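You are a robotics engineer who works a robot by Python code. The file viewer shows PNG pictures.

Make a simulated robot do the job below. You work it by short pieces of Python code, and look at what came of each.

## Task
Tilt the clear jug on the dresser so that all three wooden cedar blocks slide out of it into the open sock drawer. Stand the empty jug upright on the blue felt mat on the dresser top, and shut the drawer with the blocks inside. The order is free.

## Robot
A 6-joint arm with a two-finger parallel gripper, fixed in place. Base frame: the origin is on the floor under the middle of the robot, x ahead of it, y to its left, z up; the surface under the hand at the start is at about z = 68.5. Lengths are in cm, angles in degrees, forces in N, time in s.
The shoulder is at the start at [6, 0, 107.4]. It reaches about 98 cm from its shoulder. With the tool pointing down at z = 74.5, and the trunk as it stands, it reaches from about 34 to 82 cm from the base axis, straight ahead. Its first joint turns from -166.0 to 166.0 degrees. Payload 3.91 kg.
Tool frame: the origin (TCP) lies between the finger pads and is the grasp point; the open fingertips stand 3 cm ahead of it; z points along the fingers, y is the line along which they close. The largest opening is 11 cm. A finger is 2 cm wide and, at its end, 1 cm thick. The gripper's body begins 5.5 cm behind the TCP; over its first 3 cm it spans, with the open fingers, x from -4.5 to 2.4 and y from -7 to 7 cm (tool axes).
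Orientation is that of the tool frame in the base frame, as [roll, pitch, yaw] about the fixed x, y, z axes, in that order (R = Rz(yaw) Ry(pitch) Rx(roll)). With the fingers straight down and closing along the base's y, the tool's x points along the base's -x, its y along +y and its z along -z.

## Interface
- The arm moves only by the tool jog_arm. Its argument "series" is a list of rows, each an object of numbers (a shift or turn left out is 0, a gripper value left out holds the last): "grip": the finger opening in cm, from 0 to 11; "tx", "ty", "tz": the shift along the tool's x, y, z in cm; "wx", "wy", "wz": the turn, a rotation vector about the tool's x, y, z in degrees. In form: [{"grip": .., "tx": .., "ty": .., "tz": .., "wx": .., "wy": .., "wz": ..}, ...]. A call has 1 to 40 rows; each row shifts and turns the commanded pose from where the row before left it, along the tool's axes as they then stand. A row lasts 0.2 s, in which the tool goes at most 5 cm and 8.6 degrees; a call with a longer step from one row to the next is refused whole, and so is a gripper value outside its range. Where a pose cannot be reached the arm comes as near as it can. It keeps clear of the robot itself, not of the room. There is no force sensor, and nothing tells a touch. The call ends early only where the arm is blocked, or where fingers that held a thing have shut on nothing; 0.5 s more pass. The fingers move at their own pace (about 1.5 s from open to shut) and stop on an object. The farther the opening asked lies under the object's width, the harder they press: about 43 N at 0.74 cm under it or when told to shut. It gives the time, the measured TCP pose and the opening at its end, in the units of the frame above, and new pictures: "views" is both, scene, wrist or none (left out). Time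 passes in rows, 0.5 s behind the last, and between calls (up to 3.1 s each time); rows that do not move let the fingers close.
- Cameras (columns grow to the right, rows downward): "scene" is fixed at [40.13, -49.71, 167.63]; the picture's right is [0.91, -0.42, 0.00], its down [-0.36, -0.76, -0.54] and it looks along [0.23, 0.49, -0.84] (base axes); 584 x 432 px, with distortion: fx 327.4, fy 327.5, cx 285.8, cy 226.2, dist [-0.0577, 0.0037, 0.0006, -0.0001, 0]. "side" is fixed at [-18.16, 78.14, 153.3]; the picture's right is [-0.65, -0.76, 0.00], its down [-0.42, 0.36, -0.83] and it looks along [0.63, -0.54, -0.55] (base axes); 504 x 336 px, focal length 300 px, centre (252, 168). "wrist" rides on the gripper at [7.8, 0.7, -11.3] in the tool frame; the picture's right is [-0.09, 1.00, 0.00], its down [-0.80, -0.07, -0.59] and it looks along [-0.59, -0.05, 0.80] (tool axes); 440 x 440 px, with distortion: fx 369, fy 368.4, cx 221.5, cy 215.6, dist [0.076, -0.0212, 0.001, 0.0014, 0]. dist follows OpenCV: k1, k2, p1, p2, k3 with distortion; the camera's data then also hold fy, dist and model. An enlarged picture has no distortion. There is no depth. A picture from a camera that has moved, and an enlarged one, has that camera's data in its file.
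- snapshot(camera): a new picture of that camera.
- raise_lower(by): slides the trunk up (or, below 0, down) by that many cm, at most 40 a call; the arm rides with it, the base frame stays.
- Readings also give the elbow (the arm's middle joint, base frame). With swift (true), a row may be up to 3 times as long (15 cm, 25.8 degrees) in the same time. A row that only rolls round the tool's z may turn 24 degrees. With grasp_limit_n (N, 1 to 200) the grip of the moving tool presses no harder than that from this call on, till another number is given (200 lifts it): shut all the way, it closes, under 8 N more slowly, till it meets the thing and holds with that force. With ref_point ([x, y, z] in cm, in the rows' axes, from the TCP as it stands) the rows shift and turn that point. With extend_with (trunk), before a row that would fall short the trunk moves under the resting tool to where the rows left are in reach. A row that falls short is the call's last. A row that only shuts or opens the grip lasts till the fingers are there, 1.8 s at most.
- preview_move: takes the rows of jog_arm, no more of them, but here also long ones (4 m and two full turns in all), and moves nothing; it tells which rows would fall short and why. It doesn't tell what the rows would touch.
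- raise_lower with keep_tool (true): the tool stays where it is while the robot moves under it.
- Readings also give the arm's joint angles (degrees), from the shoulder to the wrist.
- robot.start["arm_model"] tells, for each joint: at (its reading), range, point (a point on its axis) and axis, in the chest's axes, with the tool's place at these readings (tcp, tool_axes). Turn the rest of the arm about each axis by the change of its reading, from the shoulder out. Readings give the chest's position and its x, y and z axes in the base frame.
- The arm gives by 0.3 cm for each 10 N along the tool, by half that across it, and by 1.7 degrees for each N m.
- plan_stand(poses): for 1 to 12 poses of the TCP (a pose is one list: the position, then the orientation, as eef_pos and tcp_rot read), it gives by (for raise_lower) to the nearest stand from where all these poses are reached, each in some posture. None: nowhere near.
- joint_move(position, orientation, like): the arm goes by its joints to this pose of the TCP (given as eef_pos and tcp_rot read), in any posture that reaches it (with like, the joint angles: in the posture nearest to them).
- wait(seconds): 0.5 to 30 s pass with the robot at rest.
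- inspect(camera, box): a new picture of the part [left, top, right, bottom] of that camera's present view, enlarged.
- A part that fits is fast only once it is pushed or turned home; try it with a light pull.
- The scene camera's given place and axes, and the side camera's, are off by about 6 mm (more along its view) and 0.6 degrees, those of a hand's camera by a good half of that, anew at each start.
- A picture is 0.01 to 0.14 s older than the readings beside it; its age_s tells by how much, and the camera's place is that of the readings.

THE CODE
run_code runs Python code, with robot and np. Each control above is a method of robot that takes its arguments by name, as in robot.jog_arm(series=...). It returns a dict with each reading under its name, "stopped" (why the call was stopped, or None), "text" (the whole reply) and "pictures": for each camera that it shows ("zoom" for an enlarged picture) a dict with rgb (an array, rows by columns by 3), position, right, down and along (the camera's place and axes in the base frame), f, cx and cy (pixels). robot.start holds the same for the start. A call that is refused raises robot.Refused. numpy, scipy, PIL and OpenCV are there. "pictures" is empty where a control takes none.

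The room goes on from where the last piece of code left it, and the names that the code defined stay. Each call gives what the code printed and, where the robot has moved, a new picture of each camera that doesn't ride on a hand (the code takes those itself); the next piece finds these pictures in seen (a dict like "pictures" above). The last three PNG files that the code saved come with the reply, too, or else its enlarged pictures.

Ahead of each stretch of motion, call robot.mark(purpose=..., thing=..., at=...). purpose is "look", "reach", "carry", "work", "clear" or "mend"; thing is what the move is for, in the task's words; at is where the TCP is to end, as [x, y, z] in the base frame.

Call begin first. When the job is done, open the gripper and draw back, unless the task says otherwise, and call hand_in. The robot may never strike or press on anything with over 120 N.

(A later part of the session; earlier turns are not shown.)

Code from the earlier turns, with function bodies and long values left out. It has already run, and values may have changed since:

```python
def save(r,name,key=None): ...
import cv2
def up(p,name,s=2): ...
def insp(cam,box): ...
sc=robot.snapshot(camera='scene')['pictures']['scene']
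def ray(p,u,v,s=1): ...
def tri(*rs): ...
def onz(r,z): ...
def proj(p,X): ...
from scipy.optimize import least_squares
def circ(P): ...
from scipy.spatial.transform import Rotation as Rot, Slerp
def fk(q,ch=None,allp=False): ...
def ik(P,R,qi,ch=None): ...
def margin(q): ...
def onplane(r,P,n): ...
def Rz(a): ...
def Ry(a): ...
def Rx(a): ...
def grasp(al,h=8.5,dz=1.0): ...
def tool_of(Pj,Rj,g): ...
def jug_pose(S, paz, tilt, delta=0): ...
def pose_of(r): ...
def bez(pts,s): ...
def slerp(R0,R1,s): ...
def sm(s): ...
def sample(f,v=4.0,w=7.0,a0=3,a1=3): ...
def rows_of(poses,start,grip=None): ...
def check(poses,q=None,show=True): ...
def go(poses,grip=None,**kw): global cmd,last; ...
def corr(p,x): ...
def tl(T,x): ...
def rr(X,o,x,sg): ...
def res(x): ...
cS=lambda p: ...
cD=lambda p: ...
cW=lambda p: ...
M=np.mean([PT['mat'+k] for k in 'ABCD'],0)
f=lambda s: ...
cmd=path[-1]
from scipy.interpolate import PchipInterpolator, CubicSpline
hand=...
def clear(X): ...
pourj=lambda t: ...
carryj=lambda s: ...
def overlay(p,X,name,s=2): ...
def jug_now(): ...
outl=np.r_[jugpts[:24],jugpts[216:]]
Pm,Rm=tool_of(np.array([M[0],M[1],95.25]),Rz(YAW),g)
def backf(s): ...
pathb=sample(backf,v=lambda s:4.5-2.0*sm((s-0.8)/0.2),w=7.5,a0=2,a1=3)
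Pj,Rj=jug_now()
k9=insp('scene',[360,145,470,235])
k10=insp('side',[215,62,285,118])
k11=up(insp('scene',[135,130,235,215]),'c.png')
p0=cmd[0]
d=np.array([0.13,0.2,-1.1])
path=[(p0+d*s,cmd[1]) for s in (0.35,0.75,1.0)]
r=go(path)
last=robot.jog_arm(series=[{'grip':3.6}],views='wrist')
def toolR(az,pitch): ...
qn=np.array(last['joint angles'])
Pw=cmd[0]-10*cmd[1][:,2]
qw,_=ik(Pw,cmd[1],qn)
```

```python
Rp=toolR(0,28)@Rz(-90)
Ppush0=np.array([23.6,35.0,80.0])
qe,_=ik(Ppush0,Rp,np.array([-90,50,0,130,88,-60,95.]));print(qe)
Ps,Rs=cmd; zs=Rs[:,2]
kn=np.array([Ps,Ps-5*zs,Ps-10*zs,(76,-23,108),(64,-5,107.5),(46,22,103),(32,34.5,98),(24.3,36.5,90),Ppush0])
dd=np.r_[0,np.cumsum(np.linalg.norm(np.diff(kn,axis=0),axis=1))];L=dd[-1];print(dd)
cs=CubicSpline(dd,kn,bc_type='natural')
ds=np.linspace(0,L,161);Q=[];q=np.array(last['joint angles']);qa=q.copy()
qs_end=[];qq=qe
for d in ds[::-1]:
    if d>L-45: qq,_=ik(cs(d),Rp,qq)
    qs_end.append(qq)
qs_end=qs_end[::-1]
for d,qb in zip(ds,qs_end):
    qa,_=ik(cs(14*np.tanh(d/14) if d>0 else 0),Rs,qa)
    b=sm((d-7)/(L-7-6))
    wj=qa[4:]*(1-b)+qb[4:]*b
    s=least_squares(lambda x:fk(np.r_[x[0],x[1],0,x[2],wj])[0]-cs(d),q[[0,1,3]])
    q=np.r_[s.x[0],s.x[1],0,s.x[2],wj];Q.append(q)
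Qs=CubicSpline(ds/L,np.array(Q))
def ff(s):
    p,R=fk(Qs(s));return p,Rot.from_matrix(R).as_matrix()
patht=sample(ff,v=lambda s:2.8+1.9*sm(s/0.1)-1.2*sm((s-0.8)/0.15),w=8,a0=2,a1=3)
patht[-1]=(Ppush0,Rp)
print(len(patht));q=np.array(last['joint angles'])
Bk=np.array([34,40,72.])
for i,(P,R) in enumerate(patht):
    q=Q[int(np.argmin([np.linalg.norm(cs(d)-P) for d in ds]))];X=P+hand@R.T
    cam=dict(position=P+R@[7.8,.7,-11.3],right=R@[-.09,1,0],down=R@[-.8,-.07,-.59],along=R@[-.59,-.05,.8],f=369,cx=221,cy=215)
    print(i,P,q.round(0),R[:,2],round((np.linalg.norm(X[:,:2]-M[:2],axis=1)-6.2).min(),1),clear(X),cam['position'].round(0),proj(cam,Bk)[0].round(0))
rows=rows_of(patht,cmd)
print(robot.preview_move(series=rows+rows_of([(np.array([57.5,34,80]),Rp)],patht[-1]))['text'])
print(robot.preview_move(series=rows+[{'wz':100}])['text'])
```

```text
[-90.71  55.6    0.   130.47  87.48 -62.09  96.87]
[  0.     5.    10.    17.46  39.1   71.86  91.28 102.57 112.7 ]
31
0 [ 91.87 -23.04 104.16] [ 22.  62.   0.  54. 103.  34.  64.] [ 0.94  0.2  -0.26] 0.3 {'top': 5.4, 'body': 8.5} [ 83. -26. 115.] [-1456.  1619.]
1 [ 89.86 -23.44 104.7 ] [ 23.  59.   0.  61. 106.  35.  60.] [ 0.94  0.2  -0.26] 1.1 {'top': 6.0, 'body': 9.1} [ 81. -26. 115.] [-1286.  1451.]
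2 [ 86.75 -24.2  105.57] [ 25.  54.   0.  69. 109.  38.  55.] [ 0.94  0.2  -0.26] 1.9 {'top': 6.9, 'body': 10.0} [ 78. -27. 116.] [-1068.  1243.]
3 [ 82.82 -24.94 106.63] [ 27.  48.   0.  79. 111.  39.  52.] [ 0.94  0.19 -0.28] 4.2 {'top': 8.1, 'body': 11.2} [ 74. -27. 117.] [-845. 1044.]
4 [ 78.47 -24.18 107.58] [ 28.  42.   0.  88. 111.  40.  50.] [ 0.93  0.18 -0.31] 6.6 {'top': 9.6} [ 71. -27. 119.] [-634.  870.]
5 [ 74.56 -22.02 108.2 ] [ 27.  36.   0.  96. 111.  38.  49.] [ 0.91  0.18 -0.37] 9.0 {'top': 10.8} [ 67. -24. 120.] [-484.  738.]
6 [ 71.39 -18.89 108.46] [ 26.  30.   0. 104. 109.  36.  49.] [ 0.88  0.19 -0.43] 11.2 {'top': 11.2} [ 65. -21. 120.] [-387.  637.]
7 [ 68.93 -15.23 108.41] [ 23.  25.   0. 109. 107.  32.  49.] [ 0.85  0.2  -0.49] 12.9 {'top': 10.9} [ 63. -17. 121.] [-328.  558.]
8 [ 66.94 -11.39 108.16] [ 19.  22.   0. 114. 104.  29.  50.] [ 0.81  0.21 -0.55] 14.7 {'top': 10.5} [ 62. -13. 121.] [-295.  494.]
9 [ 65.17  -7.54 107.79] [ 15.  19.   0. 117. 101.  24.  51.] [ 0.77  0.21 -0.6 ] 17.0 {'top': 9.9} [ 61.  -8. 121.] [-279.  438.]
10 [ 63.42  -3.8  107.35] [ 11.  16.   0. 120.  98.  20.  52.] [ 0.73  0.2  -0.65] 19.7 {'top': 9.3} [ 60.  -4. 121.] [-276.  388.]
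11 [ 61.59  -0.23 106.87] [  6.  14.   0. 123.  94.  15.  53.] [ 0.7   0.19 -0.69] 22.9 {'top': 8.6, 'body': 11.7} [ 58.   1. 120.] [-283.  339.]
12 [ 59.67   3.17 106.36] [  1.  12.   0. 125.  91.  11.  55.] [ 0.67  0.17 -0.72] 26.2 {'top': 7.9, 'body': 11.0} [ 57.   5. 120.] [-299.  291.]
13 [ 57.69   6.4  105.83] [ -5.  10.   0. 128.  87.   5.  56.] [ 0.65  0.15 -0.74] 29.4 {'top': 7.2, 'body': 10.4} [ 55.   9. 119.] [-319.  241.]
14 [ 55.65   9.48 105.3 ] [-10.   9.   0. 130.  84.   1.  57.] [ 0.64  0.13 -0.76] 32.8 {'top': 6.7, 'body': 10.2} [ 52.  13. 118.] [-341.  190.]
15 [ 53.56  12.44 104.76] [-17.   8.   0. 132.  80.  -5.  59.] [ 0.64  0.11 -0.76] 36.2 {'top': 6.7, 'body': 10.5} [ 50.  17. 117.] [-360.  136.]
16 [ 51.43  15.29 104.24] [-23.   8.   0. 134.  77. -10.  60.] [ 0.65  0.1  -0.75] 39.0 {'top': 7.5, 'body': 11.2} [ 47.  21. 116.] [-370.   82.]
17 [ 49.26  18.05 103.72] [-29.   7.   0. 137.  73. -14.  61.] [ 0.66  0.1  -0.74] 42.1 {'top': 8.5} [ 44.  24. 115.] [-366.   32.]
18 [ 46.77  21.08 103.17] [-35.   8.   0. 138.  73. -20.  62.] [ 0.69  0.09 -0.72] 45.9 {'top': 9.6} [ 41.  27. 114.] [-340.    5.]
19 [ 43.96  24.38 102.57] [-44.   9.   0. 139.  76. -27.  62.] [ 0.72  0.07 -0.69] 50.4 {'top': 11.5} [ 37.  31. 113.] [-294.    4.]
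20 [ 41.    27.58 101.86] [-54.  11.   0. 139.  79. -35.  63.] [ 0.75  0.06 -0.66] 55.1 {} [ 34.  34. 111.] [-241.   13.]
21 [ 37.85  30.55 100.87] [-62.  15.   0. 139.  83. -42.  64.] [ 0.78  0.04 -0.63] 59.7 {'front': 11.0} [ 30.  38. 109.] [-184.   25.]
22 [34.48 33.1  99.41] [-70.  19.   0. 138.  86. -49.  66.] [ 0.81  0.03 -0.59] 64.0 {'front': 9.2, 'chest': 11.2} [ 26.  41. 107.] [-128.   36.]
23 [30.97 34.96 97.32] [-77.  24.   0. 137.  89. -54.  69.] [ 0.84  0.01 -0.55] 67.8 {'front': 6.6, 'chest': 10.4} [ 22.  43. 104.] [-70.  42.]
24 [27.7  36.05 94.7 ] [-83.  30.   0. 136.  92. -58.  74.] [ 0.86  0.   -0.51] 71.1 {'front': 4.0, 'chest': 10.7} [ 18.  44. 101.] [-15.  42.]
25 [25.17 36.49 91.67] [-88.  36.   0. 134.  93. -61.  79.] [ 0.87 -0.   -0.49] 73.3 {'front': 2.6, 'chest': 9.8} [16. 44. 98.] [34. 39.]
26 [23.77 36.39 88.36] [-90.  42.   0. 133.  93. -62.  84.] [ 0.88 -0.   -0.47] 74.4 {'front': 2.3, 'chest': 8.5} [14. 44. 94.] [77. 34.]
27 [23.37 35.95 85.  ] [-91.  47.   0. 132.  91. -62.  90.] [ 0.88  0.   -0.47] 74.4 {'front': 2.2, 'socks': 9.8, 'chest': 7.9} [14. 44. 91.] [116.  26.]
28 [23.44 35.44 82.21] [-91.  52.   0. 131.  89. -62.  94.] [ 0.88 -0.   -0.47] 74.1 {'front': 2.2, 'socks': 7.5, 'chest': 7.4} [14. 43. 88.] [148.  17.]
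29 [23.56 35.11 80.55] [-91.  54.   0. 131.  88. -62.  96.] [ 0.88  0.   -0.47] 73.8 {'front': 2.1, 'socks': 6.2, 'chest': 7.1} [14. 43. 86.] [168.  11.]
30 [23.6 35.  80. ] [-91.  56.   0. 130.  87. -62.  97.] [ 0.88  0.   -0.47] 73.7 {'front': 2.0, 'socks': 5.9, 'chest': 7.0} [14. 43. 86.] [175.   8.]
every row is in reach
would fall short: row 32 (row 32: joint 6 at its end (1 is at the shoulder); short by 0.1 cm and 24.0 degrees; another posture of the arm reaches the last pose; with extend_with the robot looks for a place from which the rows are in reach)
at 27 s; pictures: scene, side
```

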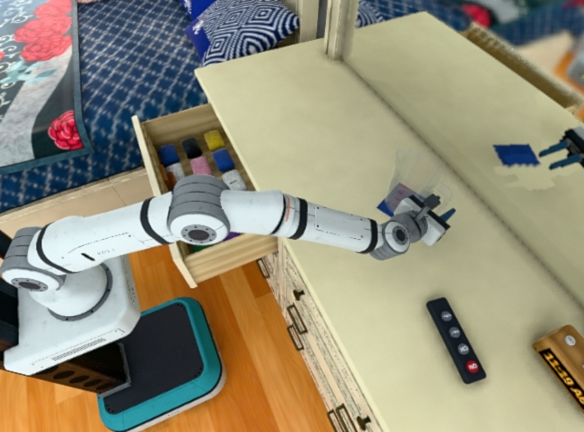

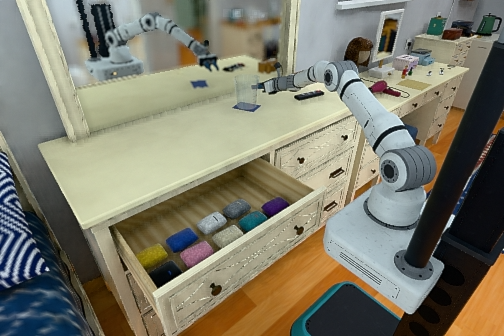

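```python
for uv in [(317,366),(354,356),(398,565),(432,545),(436,428),(465,440)]:
    print(uv,[onz(ray(cS(k11),*uv,2),z) for z in (73,75,77,79)])
print('wall top inner',onz(ray(cS(k11),240,350,2),85.3),onz(ray(cS(k11),255,350,2),85.3),'floor corner',onz(ray(cS(k11),297,240,2),68.7))
Ppush0=np.array([23.2,36.5,80.0])
qe,_=ik(Ppush0,Rp,qe)
Pv=np.array([35.5,38,100.5]);Rv=toolR(12,46)@Rz(-28)
qv,_=ik(Pv,Rv,np.array([-66,17,0,131,104,-32,100.]));print(qv,qe)
kn=np.array([Ps,Ps-5*zs,Ps-10*zs,(76,-23,108),(64.5,-4,107.5),(48,24,104),Pv,(24.3,38.8,90.5),Ppush0])
dd=np.r_[0,np.cumsum(np.linalg.norm(np.diff(kn,axis=0),axis=1))];L=dd[-1]
cs=CubicSpline(dd,kn,bc_type='natural')
qn=np.array(last['joint angles'])
qa=[ik(kn[i],Rs,qn)[0] for i in range(3)]
WJ=PchipInterpolator([dd[0],dd[1],dd[2],dd[3],dd[6],dd[8]],np.array([qa[0][4:],qa[1][4:],qa[2][4:],qa[2][4:]+[1,0.5,-2],qv[4:],qe[4:]]))
ds=np.linspace(0,L,161);Q=[];q=qn.copy()
for d in ds:
    wj=WJ(d)
    s=least_squares(lambda x:fk(np.r_[x[0],x[1],0,x[2],wj])[0]-cs(d),q[[0,1,3]])
    q=np.r_[s.x[0],s.x[1],0,s.x[2],wj];Q.append(q)
Qs=CubicSpline(ds/L,np.array(Q));sv=dd[6]/L
pa=sample(lambda s:ff(s*sv),v=lambda s:2.8+1.9*sm(s/0.12),w=8,a0=2,a1=2)
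pb=sample(lambda s:ff(sv+s*(1-sv)),v=3.5,w=8,a0=2,a1=2);pb[-1]=(Ppush0,Rp)
print(len(pa),len(pb))
for i,(P,R) in enumerate(pa+pb):
    q=Q[int(np.argmin([np.linalg.norm(cs(d)-P) for d in ds]))];X=P+hand@R.T
    cam=dict(position=P+R@[7.8,.7,-11.3],right=R@[-.09,1,0],down=R@[-.8,-.07,-.59],along=R@[-.59,-.05,.8],f=369,cx=221,cy=215)
    print(i,P,q.round(0),R[:,2],round((np.linalg.norm(X[:,:2]-M[:2],axis=1)-6.2).min(),1),clear(X),cam['position'].round(0),proj(cam,Bk)[0].round(0))
rows=rows_of(pa+pb,cmd)
print(robot.preview_move(series=rows+[{'wz':100}])['text'] if len(rows)<40 else len(rows))
```

```text
(317, 366) [array([31.99, 52.9 , 73.  ]), array([32.17, 50.72, 75.  ]), array([32.35, 48.54, 77.  ]), array([32.53, 46.36, 79.  ])]
(354, 356) [array([33.4 , 52.82, 73.  ]), array([33.55, 50.64, 75.  ]), array([33.7 , 48.46, 77.  ]), array([33.85, 46.28, 79.  ])]
(398, 565) [array([32.46, 41.7 , 73.  ]), array([32.63, 39.76, 75.  ]), array([32.8 , 37.82, 77.  ]), array([32.97, 35.88, 79.  ])]
(432, 545) [array([33.83, 42.12, 73.  ]), array([33.98, 40.17, 75.  ]), array([34.12, 38.22, 77.  ]), array([34.26, 36.27, 79.  ])]
(436, 428) [array([35.38, 47.79, 73.  ]), array([35.48, 45.72, 75.  ]), array([35.59, 43.65, 77.  ]), array([35.7 , 41.58, 79.  ])]
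(465, 440) [array([36.23, 46.73, 73.  ]), array([36.32, 44.68, 75.  ]), array([36.41, 42.63, 77.  ]), array([36.5 , 40.58, 79.  ])]
wall top inner [30.91 41.32 85.3 ] [31.37 41.11 85.3 ] floor corner [32.44 65.01 68.7 ]
[-65.94  17.06   0.   130.56  94.06 -34.25 101.74] [-91.31  55.63   0.   128.13  89.3  -61.97  94.27]
23 11
0 [ 91.85 -23.04 104.16] [ 22.  62.   0.  55. 103.  34.  64.] [ 0.94  0.2  -0.26] 0.3 {'top': 5.4, 'body': 8.5} [ 83. -26. 115.] [-1444.  1609.]
1 [ 89.79 -23.45 104.72] [ 23.  58.   0.  61. 106.  36.  60.] [ 0.94  0.2  -0.26] 1.1 {'top': 6.0, 'body': 9.1} [ 81. -26. 115.] [-1272.  1439.]
2 [ 86.56 -24.25 105.63] [ 25.  53.   0.  70. 110.  38.  54.] [ 0.95  0.2  -0.26] 2.0 {'top': 6.8, 'body': 9.9} [ 78. -27. 116.] [-1087.  1242.]
3 [ 82.43 -24.94 106.73] [ 27.  47.   0.  80. 112.  41.  50.] [ 0.94  0.2  -0.26] 4.4 {'top': 8.0, 'body': 11.1} [ 74. -27. 117.] [-868. 1043.]
4 [ 78.01 -24.01 107.66] [ 28.  41.   0.  90. 112.  41.  49.] [ 0.93  0.19 -0.3 ] 6.9 {'top': 9.5} [ 70. -27. 118.] [-618.  864.]
5 [ 74.11 -21.62 108.25] [ 28.  35.   0.  98. 113.  41.  49.] [ 0.92  0.2  -0.34] 9.2 {'top': 10.4} [ 67. -24. 119.] [-432.  734.]
6 [ 71.05 -18.18 108.47] [ 26.  30.   0. 106. 112.  40.  50.] [ 0.9   0.22 -0.38] 11.4 {'top': 10.7} [ 64. -21. 120.] [-299.  643.]
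7 [ 68.76 -14.2  108.38] [ 23.  26.   0. 111. 112.  37.  52.] [ 0.87  0.24 -0.43] 12.9 {'top': 10.7} [ 63. -18. 120.] [-205.  579.]
8 [ 66.91 -10.   108.1 ] [ 19.  23.   0. 116. 111.  35.  55.] [ 0.84  0.27 -0.47] 14.9 {'top': 10.4} [ 61. -14. 120.] [-134.  530.]
9 [ 65.22  -5.75 107.69] [ 15.  20.   0. 119. 110.  31.  59.] [ 0.8   0.29 -0.52] 17.5 {'top': 9.8} [ 61. -10. 120.] [-80. 490.]
10 [ 63.42  -1.55 107.22] [ 10.  17.   0. 122. 109.  27.  63.] [ 0.76  0.3  -0.58] 20.7 {'top': 9.2} [ 60.  -6. 120.] [-36. 456.]
11 [ 61.4    2.55 106.7 ] [  5.  15.   0. 124. 108.  22.  67.] [ 0.72  0.3  -0.63] 24.4 {'top': 8.6, 'body': 11.7} [ 59.  -1. 120.] [ -2. 425.]
12 [ 59.19   6.55 106.17] [ -1.  13.   0. 127. 106.  17.  72.] [ 0.68  0.29 -0.67] 27.6 {'top': 8.0, 'body': 11.1} [ 57.   3. 119.] [ 23. 397.]
13 [ 56.83  10.48 105.63] [ -8.  11.   0. 129. 105.  11.  77.] [ 0.65  0.27 -0.72] 31.2 {'top': 7.4, 'body': 10.5} [ 55.   7. 119.] [ 42. 371.]
14 [ 54.36  14.35 105.11] [-15.   9.   0. 130. 103.   5.  82.] [ 0.62  0.24 -0.75] 35.3 {'top': 6.9, 'body': 10.4} [ 53.  12. 119.] [ 55. 348.]
15 [ 51.83  18.18 104.63] [-22.   9.   0. 132. 102.  -1.  87.] [ 0.6   0.22 -0.77] 39.8 {'top': 7.3, 'body': 11.1} [ 51.  16. 118.] [ 65. 327.]
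16 [ 49.31  22.   104.2 ] [-31.   8.   0. 132. 100.  -8.  91.] [ 0.6   0.19 -0.78] 44.0 {'top': 8.5} [ 49.  21. 118.] [ 74. 309.]
17 [ 46.82  25.82 103.83] [-39.   9.   0. 132.  99. -14.  95.] [ 0.6   0.17 -0.78] 48.3 {'top': 9.8} [ 46.  25. 118.] [ 85. 294.]
18 [ 44.32  29.56 103.44] [-45.  10.   0. 132.  97. -19.  97.] [ 0.62  0.16 -0.77] 52.7 {'top': 11.5} [ 43.  30. 117.] [ 98. 282.]
19 [ 41.64  33.04 102.86] [-52.  12.   0. 131.  96. -24. 100.] [ 0.64  0.16 -0.75] 57.2 {} [ 40.  34. 116.] [111. 271.]
20 [ 38.67  35.97 101.91] [-60.  15.   0. 130.  95. -30. 101.] [ 0.66  0.15 -0.74] 61.6 {} [ 36.  38. 115.] [122. 257.]
21 [ 36.3   37.59 100.89] [-64.  16.   0. 130.  94. -33. 102.] [ 0.68  0.15 -0.72] 64.8 {'front': 11.0} [ 33.  40. 114.] [127. 243.]
22 [ 35.5  38.  100.5] [-66.  17.   0. 131.  94. -34. 102.] [ 0.68  0.14 -0.72] 65.7 {'front': 10.4} [ 32.  40. 114.] [128. 237.]
23 [ 34.83  38.29 100.16] [-67.  18.   0. 131.  94. -35. 102.] [ 0.68  0.14 -0.72] 66.5 {'front': 9.8} [ 31.  41. 113.] [129. 233.]
24 [32.84 38.92 99.03] [-71.  19.   0. 131.  93. -38. 102.] [ 0.69  0.14 -0.71] 68.4 {'front': 8.2} [ 29.  42. 112.] [130. 217.]
25 [30.3  39.35 97.32] [-75.  22.   0. 132.  93. -41. 101.] [ 0.71  0.13 -0.69] 70.5 {'front': 6.4} [ 26.  43. 110.] [131. 193.]
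26 [28.   39.43 95.41] [-79.  25.   0. 133.  92. -44. 101.] [ 0.73  0.11 -0.68] 72.4 {'front': 4.4} [ 23.  44. 107.] [131. 169.]
27 [26.04 39.25 93.3 ] [-83.  29.   0. 133.  92. -47. 100.] [ 0.75  0.1  -0.66] 73.9 {'front': 3.3} [ 20.  45. 105.] [133. 144.]
28 [24.53 38.89 90.98] [-86.  33.   0. 133.  91. -50.  99.] [ 0.77  0.08 -0.63] 75.1 {'front': 3.0, 'chest': 11.1} [ 18.  45. 101.] [135. 120.]
29 [23.59 38.39 88.42] [-88.  37.   0. 133.  91. -52.  98.] [ 0.8   0.06 -0.6 ] 75.6 {'front': 2.2, 'chest': 10.1} [16. 45. 98.] [139.  97.]
30 [23.17 37.81 85.71] [-89.  43.   0. 132.  90. -56.  97.] [ 0.83  0.04 -0.56] 75.6 {'front': 2.4, 'socks': 10.5, 'chest': 9.5} [15. 45. 94.] [145.  75.]
31 [23.1  37.17 82.88] [-91.  49.   0. 130.  90. -59.  96.] [ 0.86  0.02 -0.52] 75.3 {'front': 2.5, 'socks': 8.3, 'chest': 9.0} [14. 45. 90.] [159.  54.]
32 [23.17 36.67 80.73] [-91.  54.   0. 129.  89. -61.  95.] [ 0.88  0.   -0.48] 75.0 {'front': 2.4, 'socks': 6.7, 'chest': 8.6} [14. 44. 87.] [176.  40.]
33 [23.2 36.5 80. ] [-91.  56.   0. 128.  89. -62.  94.] [ 0.88  0.   -0.47] 74.9 {'front': 2.4, 'socks': 6.2, 'chest': 8.5} [14. 44. 86.] [183.  35.]
would fall short: row 35 (row 35: joint 6 at its end (1 is at the shoulder); short by 0.1 cm and 21.0 degrees; another posture of the arm reaches the last pose; with extend_with the robot looks for a place from which the rows are in reach)
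at 27 s; pictures: scene, side
```

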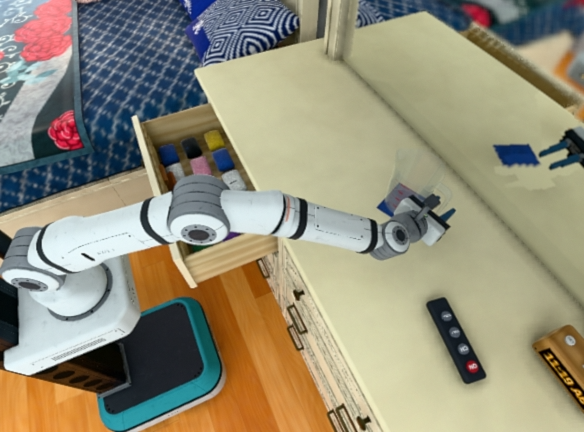

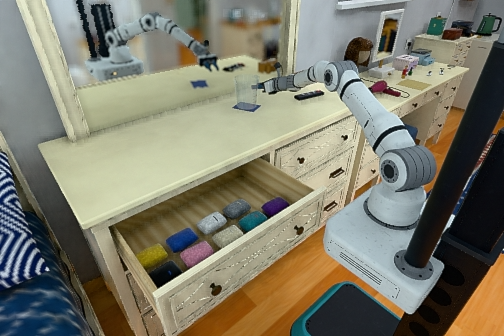

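```python
robot.mark(purpose='reach',thing='sock drawer',at=[round(float(x),1) for x in Ppush0])
rows=rows_of(pa,cmd)
rows[10]['grip']=0.0
r=robot.jog_arm(series=rows,views='wrist');last=r;print(r['text'])
cmd=pa[-1] if not r['stopped'] else pose_of(r)
w7=up(r['pictures']['wrist'],'a.png')
w8=up(insp('wrist',[20,150,200,300]),'b.png')
k16=up(insp('scene',[360,145,470,235]),'c.png')
```

```text
t: 32.2
eef_pos: [35.59, 38.11, 100.61]
tcp_rot: [155.8, -38.0, 48.4]
opening: 0.02
joint angles: [-65.9, 17.1, 0.0, 130.4, 93.9, -34.1, 101.9]
elbow: [12.37, 14.07, 144.43]
joints allow a turn about the tool's z of: [70.0, -270.0]
trunk travel left (down, up): [-49.9, 11.1]
chest position: [-0.07, 0.01, 107.32]
chest axes: [[1.0, 0.0001, -0.0001], [-0.0001, 1.0, 0.0], [0.0001, 0.0, 1.0]]
at 32 s; pictures: scene, side, a.png, b.png, c.png
```

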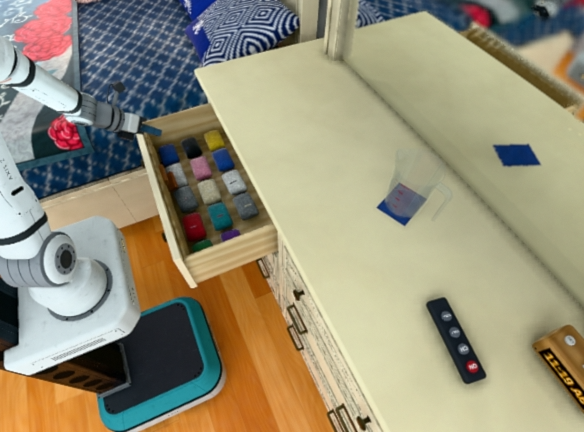

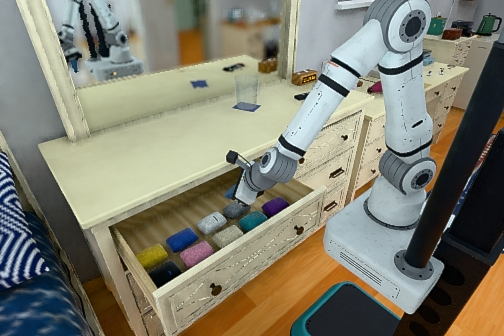

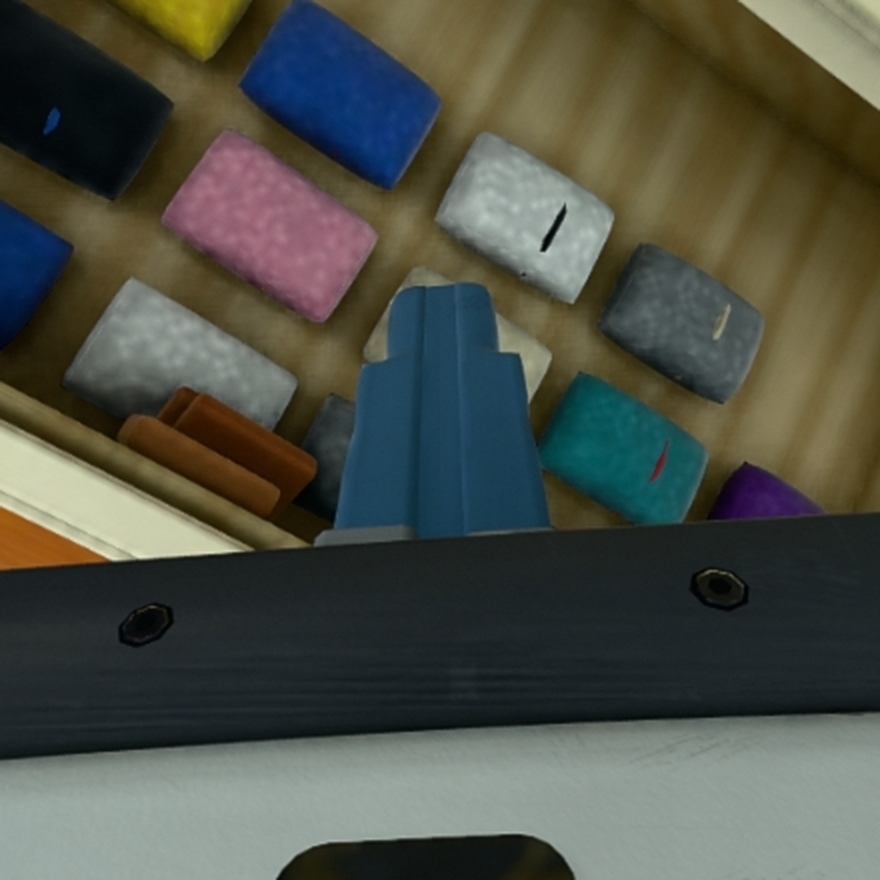

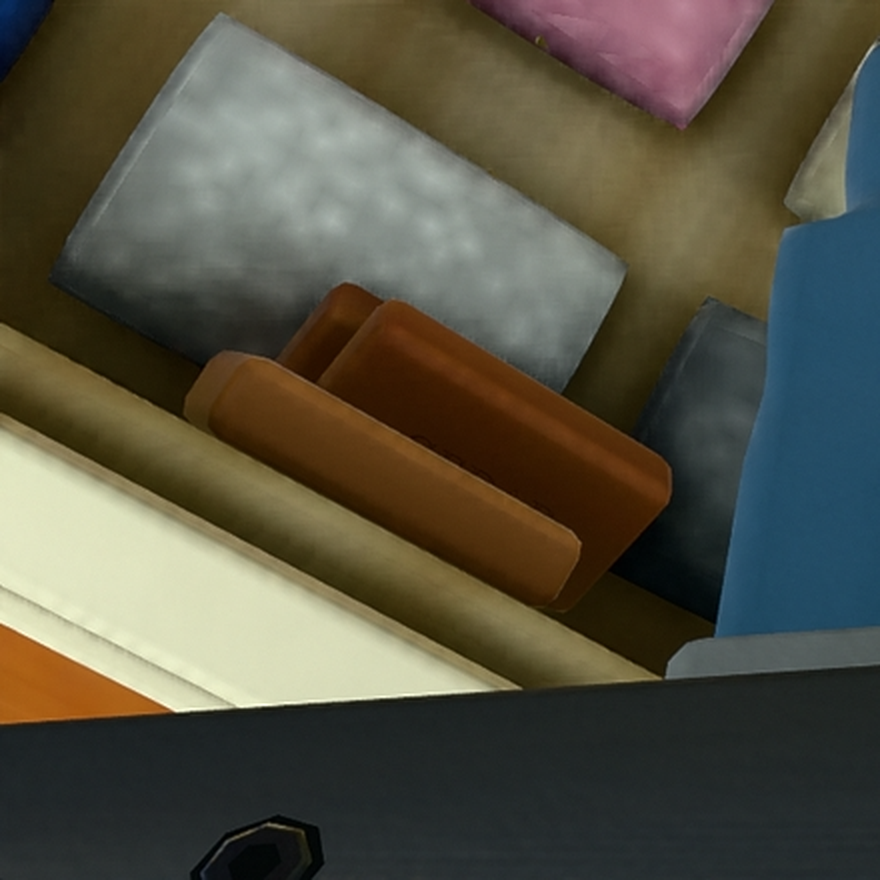

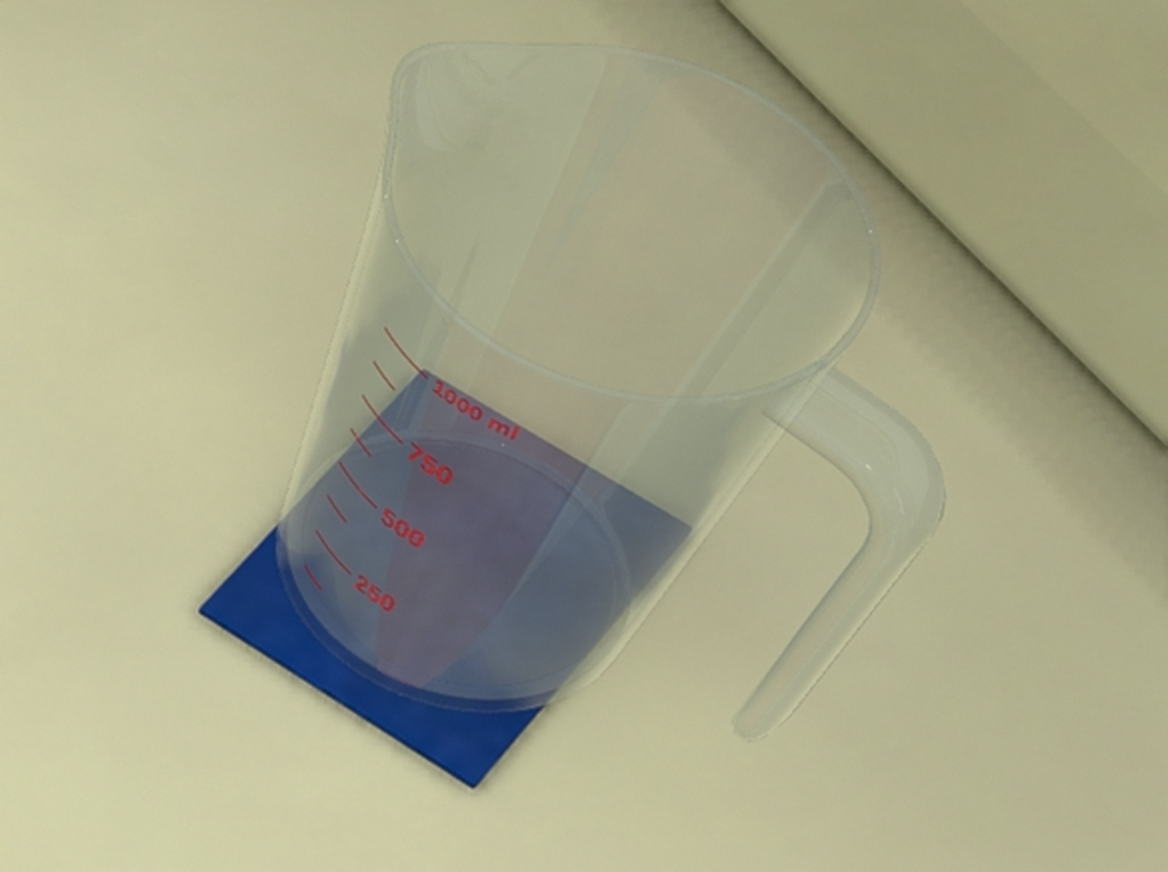

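```python
tb=[tri(ray(cW(w8),230,352,2),ray(cS(k11),354,356,2)),tri(ray(cW(w8),578,543,2),ray(cS(k11),418,512,2))];print(tb)
assert max(t[0][2] for t in tb)<84
print('front outer edge',onz(ray(cW(w8),0,624,2),87),onz(ray(cW(w8),170,711,2),87))
pb2=[(p+np.array([dx,0,0]),R) for (p,R),dx in zip(pb,[0]*7+[0.05,0.4,1.1,1.7])]
robot.mark(purpose='reach',thing='sock drawer',at=[round(float(x),1) for x in pb2[-1][0]])
r=go(pb2)
assert not r['stopped']
p0=cmd[0];p1=np.array([55.4,36.5,80.0])
pp=sample(lambda s:(p0+(p1-p0)*s,Rp),v=2.3,a0=4,a1=5)
print(len(pp),clear(p1+[1.3,0,0]+hand@Rp.T))
robot.mark(purpose='work',thing='sock drawer',at=[56.6,36.5,80.0])
r=go(pp,views='wrist')
w9=up(r['pictures']['wrist'],'a.png')
k17=up(insp('side',[80,135,320,295]),'b.png')
k18=up(insp('scene',[195,125,335,315]),'c.png')
```

```text
[(array([33.72, 45.79, 79.43]), [0.17, 0.17]), (array([33.86, 38.97, 77.96]), [0.25, 0.25])]
front outer edge [28.89 45.13 87.  ] [28.88 42.77 87.  ]
t: 34.9
eef_pos: [24.93, 36.56, 80.15]
tcp_rot: [118.1, 0.2, 90.1]
opening: 0.02
joint angles: [-88.6, 55.5, 0.0, 127.9, 86.7, -62.0, 93.9]
elbow: [6.98, 35.0, 127.02]
joints allow a turn about the tool's z of: [70.0, -260.0]
trunk travel left (down, up): [-49.9, 11.1]
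chest position: [-0.09, 0.03, 107.32]
chest axes: [[1.0, 0.0, 0.0001], [0.0, 1.0, -0.0001], [-0.0001, 0.0001, 1.0]]
err [0.03 0.06 0.15] [-0.2  0.1  0.1]
18 {'top': 3.2, 'body': 0.0, 'front': 0.0, 'socks': 3.1}
t: 38.7
eef_pos: [55.36, 36.46, 80.02]
tcp_rot: [118.5, 0.1, 90.0]
opening: 0.02
joint angles: [-49.5, 58.6, 0.0, 108.4, 56.1, -53.7, 77.7]
elbow: [29.52, 27.48, 125.08]
joints allow a turn about the tool's z of: [90.0, -250.0]
trunk travel left (down, up): [-49.9, 11.1]
chest position: [-0.07, 0.02, 107.31]
chest axes: [[1.0, 0.0, -0.0001], [0.0, 1.0, -0.0001], [0.0001, 0.0001, 1.0]]
err [-0.04 -0.04  0.02] [-0.1  0.5 -0. ]
at 39 s; pictures: scene, side, a.png, b.png, c.png
```

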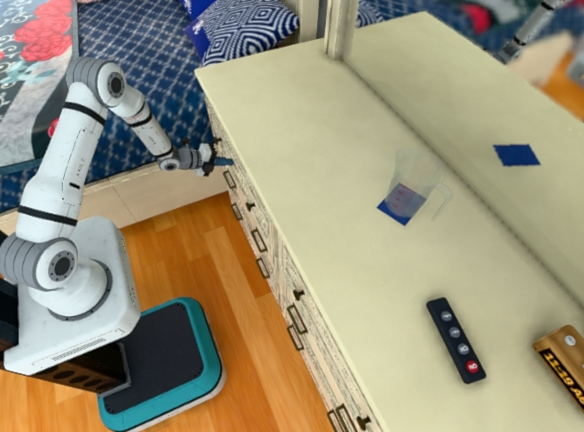

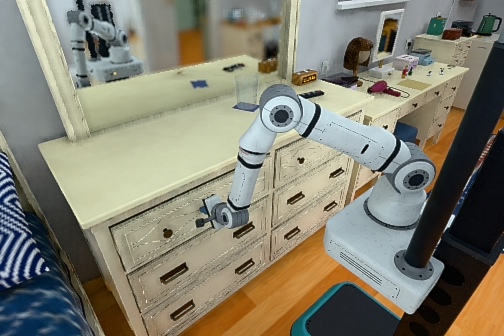

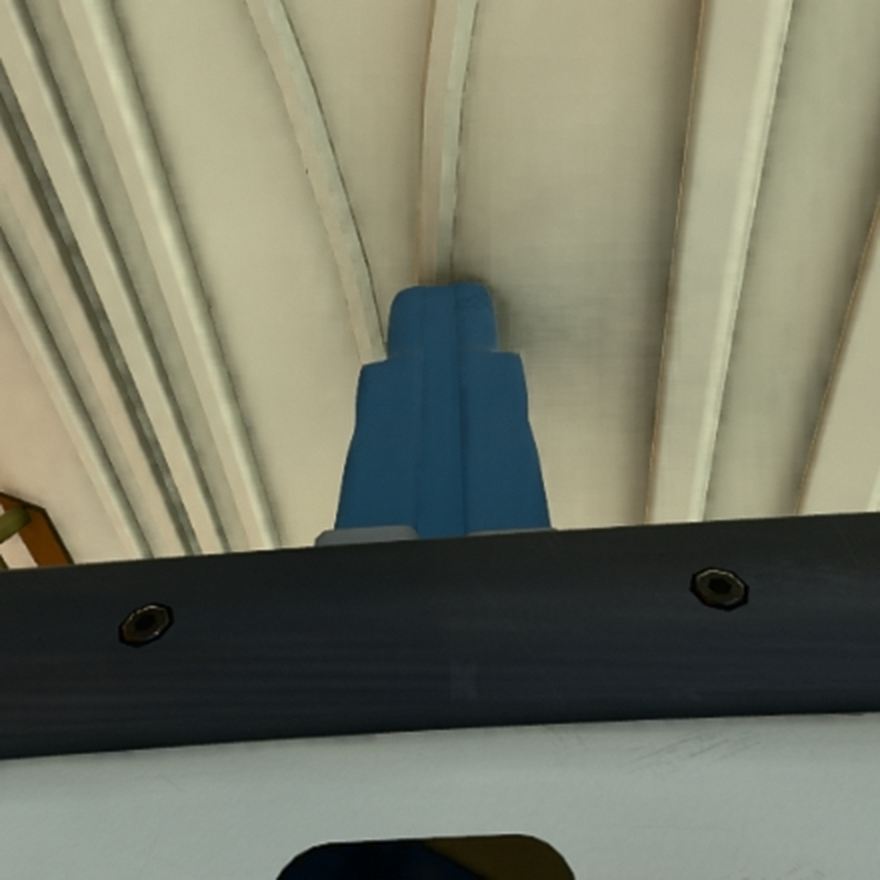

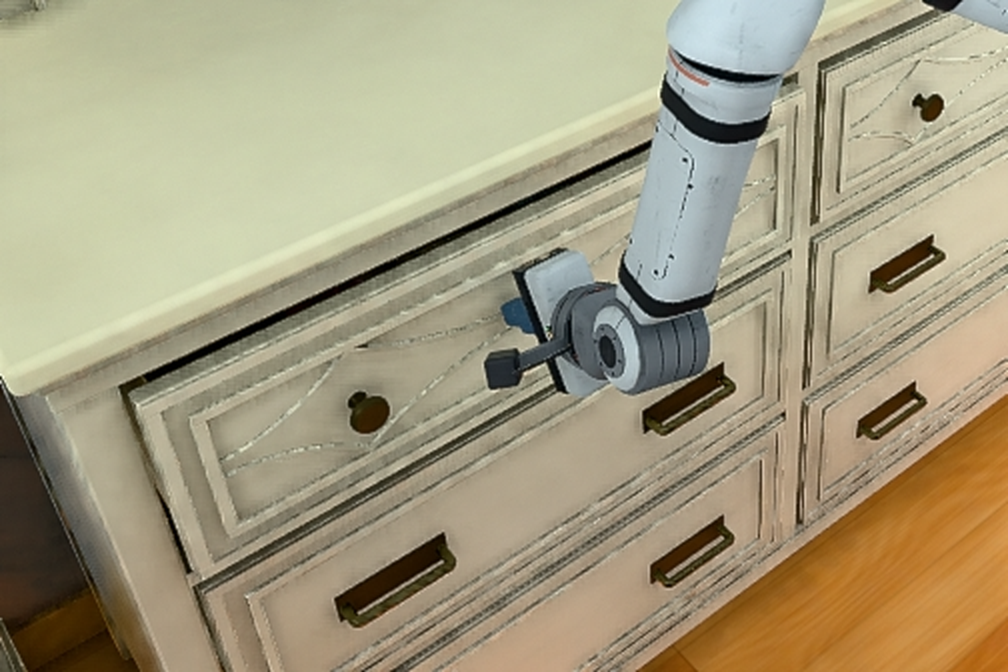

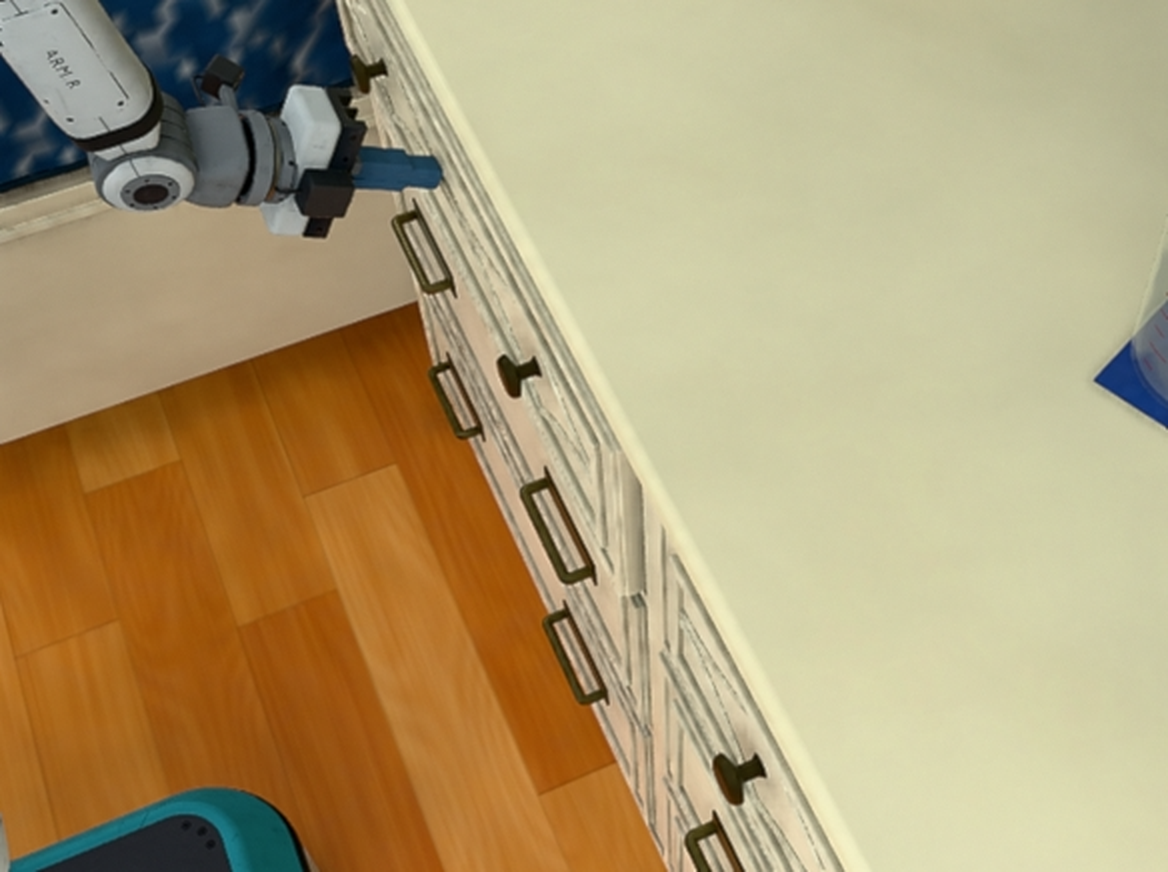

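```python
def knobs():
    out=[]
    for y in (51.7,16.1,-19,-54.5):
        u,v=proj(cS(sc),[57.5,y,77.4])[0]
        p=insp('scene',[int(u-24),int(min(v-18,395)),int(u+24),int(min(v+18,431))])
        m=(p['rgb'].astype(int).sum(2)<230).astype(np.uint8)
        m=cv2.morphologyEx(m,cv2.MORPH_OPEN,np.ones((5,5)))
        n,lab,st,ce=cv2.connectedComponentsWithStats(m)
        t=proj(cS(p),[57.5,y,77.4])[0];i=1+np.argmin(np.linalg.norm(ce[1:]-t,axis=1))
        vv,uu=np.nonzero(lab==i)
        xs=np.array([onz(ray(cS(p),a,b),77.4) for a,b in zip(uu[::7],vv[::7])])
        out.append((xs.mean(0).round(2),round(np.percentile(xs[:,0],99),2),st[i,4]))
    return out
for k in knobs(): print(k)
```

```text
(array([53. , 55.5, 77.4]), np.float64(57.75), np.int32(79116))
(array([56.54, 15.85, 77.4 ]), np.float64(58.32), np.int32(7634))
(array([ 57.64, -19.17,  77.4 ]), np.float64(59.46), np.int32(10974))
(array([ 57.64, -54.6 ,  77.4 ]), np.float64(59.47), np.int32(16840))
at 39 s; pictures: 061_zoom.png, 062_zoom.png, 063_zoom.png
```

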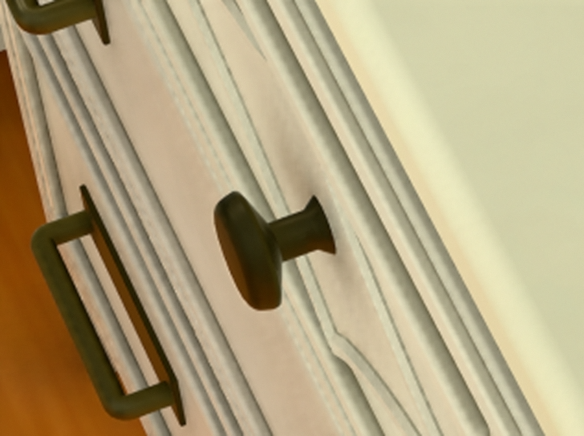

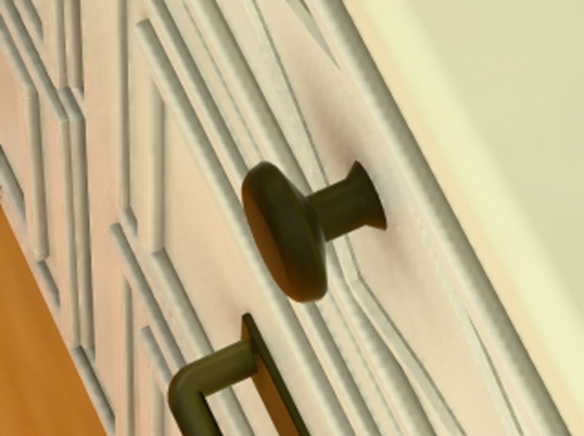

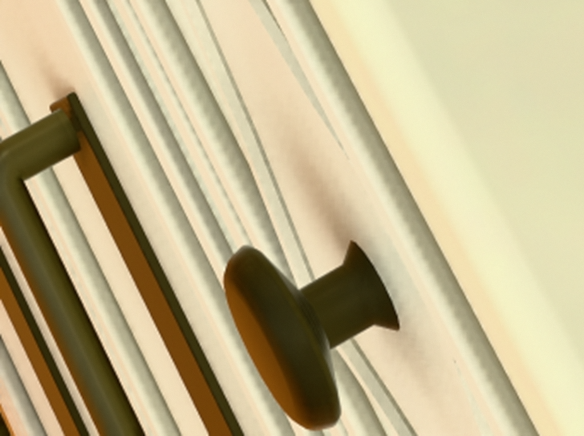

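```python
p0=cmd[0]
robot.mark(purpose='work',thing='sock drawer',at=[56.8,36.5,80.0])
r=go([(p0+[d,0,0],Rp) for d in (0.45,1.0,1.35)])
for k in knobs()[1:]: print(k)
k19=up(insp('side',[80,135,320,295]),'b.png')
k20=up(insp('scene',[195,125,335,315]),'c.png')
```

```text
t: 39.5
eef_pos: [56.39, 36.58, 80.07]
tcp_rot: [118.3, 0.1, 90.0]
opening: 0.02
joint angles: [-48.4, 59.1, 0.0, 107.0, 55.4, -52.9, 76.9]
elbow: [30.3, 27.15, 124.88]
joints allow a turn about the tool's z of: [90.0, -250.0]
trunk travel left (down, up): [-49.9, 11.1]
chest position: [-0.04, 0.02, 107.44]
chest axes: [[1.0, 0.0, 0.0009], [0.0, 1.0, -0.0001], [-0.0009, 0.0001, 1.0]]
err [-0.36  0.08  0.07] [-0.1  0.3 -0. ]
(array([57.67, 15.84, 77.4 ]), np.float64(59.49), np.int32(7684))
(array([ 57.63, -19.17,  77.4 ]), np.float64(59.45), np.int32(10964))
(array([ 57.64, -54.6 ,  77.4 ]), np.float64(59.46), np.int32(16837))
at 40 s; pictures: scene, side, b.png, c.png
```

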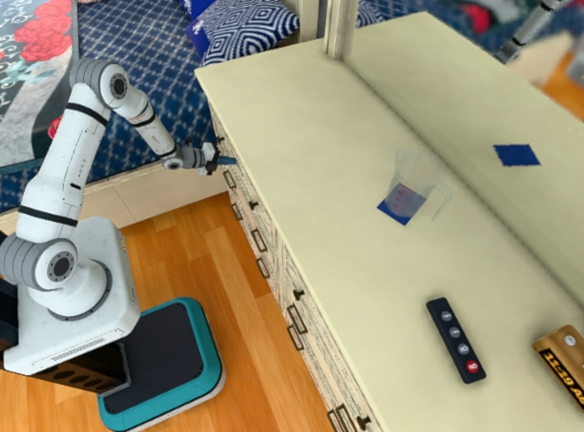

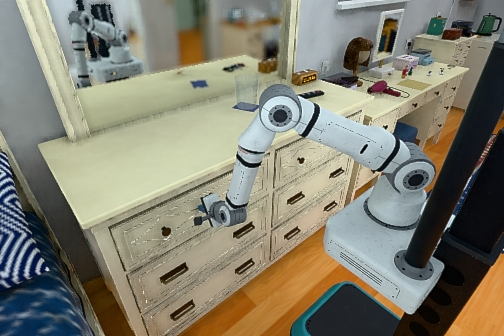

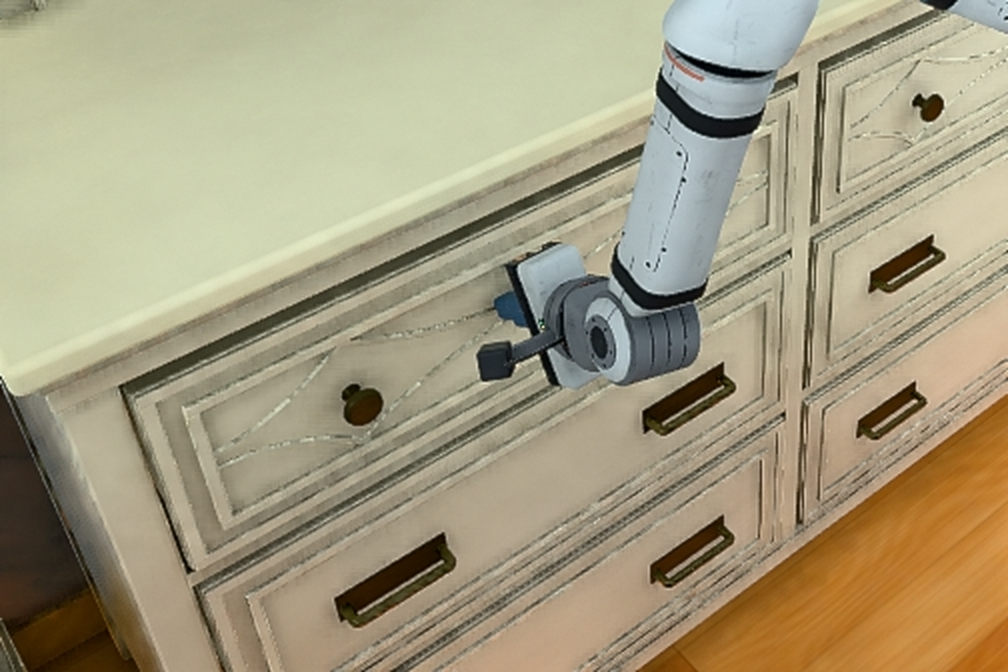

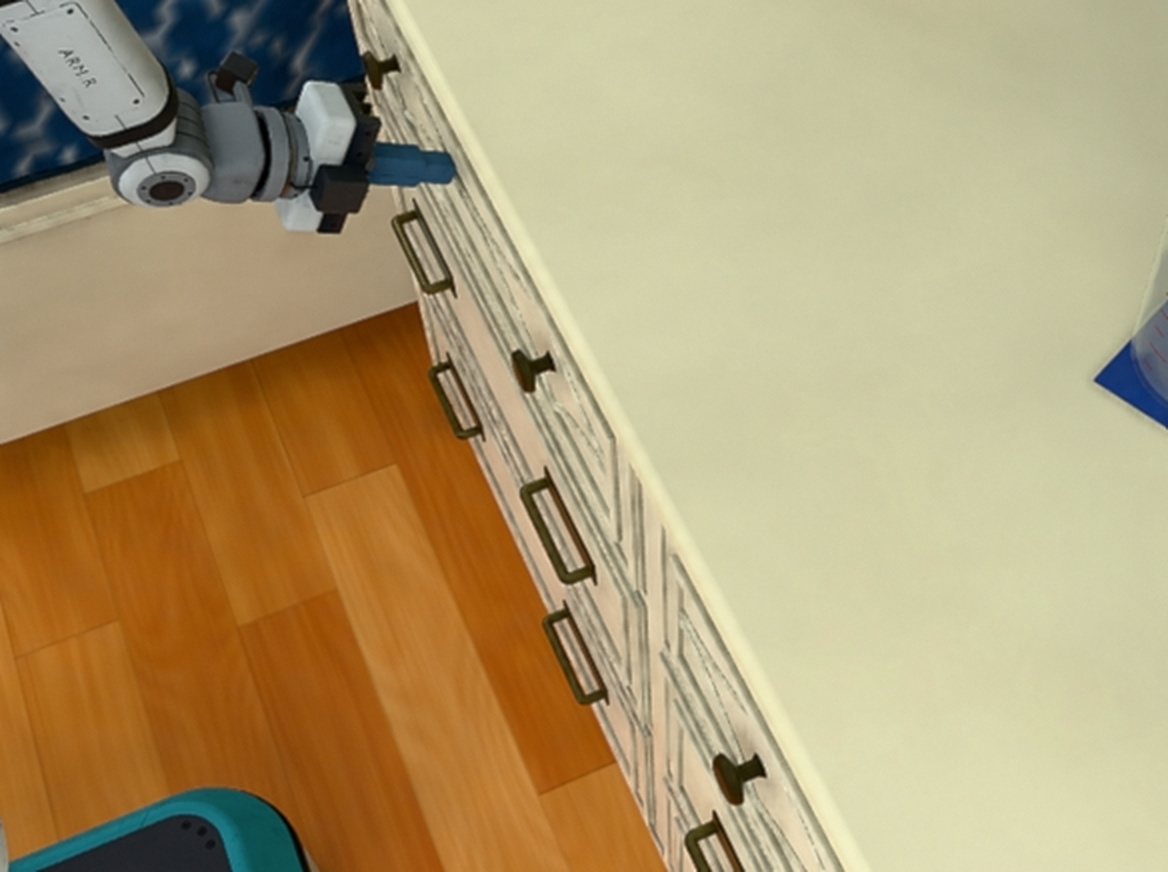

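```python
p0=cmd[0];p1=p0-16*Rp[:,2]
pr=sample(lambda s:(p0+(p1-p0)*s,Rp),v=2.6,a0=2,a1=3)
robot.mark(purpose='clear',thing='sock drawer',at=[round(float(x),1) for x in p1])
rows=rows_of(pr,cmd);rows[2]['grip']=11
last=robot.jog_arm(series=rows);cmd=pr[-1];print(last['text'])
for k in knobs()[1:]: print(k)
up(insp('side',[215,62,335,128]),'a.png');up(insp('side',[80,135,320,295]),'b.png');up(insp('scene',[350,135,584,400]),'c.png')
```

```text
t: 41.6
eef_pos: [42.67, 36.42, 87.59]
tcp_rot: [118.2, -0.3, 90.1]
opening: 10.95
joint angles: [-63.0, 44.9, 0.0, 125.5, 67.8, -57.7, 80.3]
elbow: [20.21, 27.53, 133.03]
joints allow a turn about the tool's z of: [90.0, -250.0]
trunk travel left (down, up): [-49.9, 11.1]
chest position: [-0.11, 0.01, 107.45]
chest axes: [[1.0, 0.0, 0.0001], [0.0, 1.0, 0.0], [-0.0001, 0.0, 1.0]]
(array([57.66, 15.84, 77.4 ]), np.float64(59.48), np.int32(7650))
(array([ 57.63, -19.17,  77.4 ]), np.float64(59.44), np.int32(10957))
(array([ 57.63, -54.59,  77.4 ]), np.float64(59.46), np.int32(16840))
at 42 s; pictures: scene, side, a.png, b.png, c.png
```

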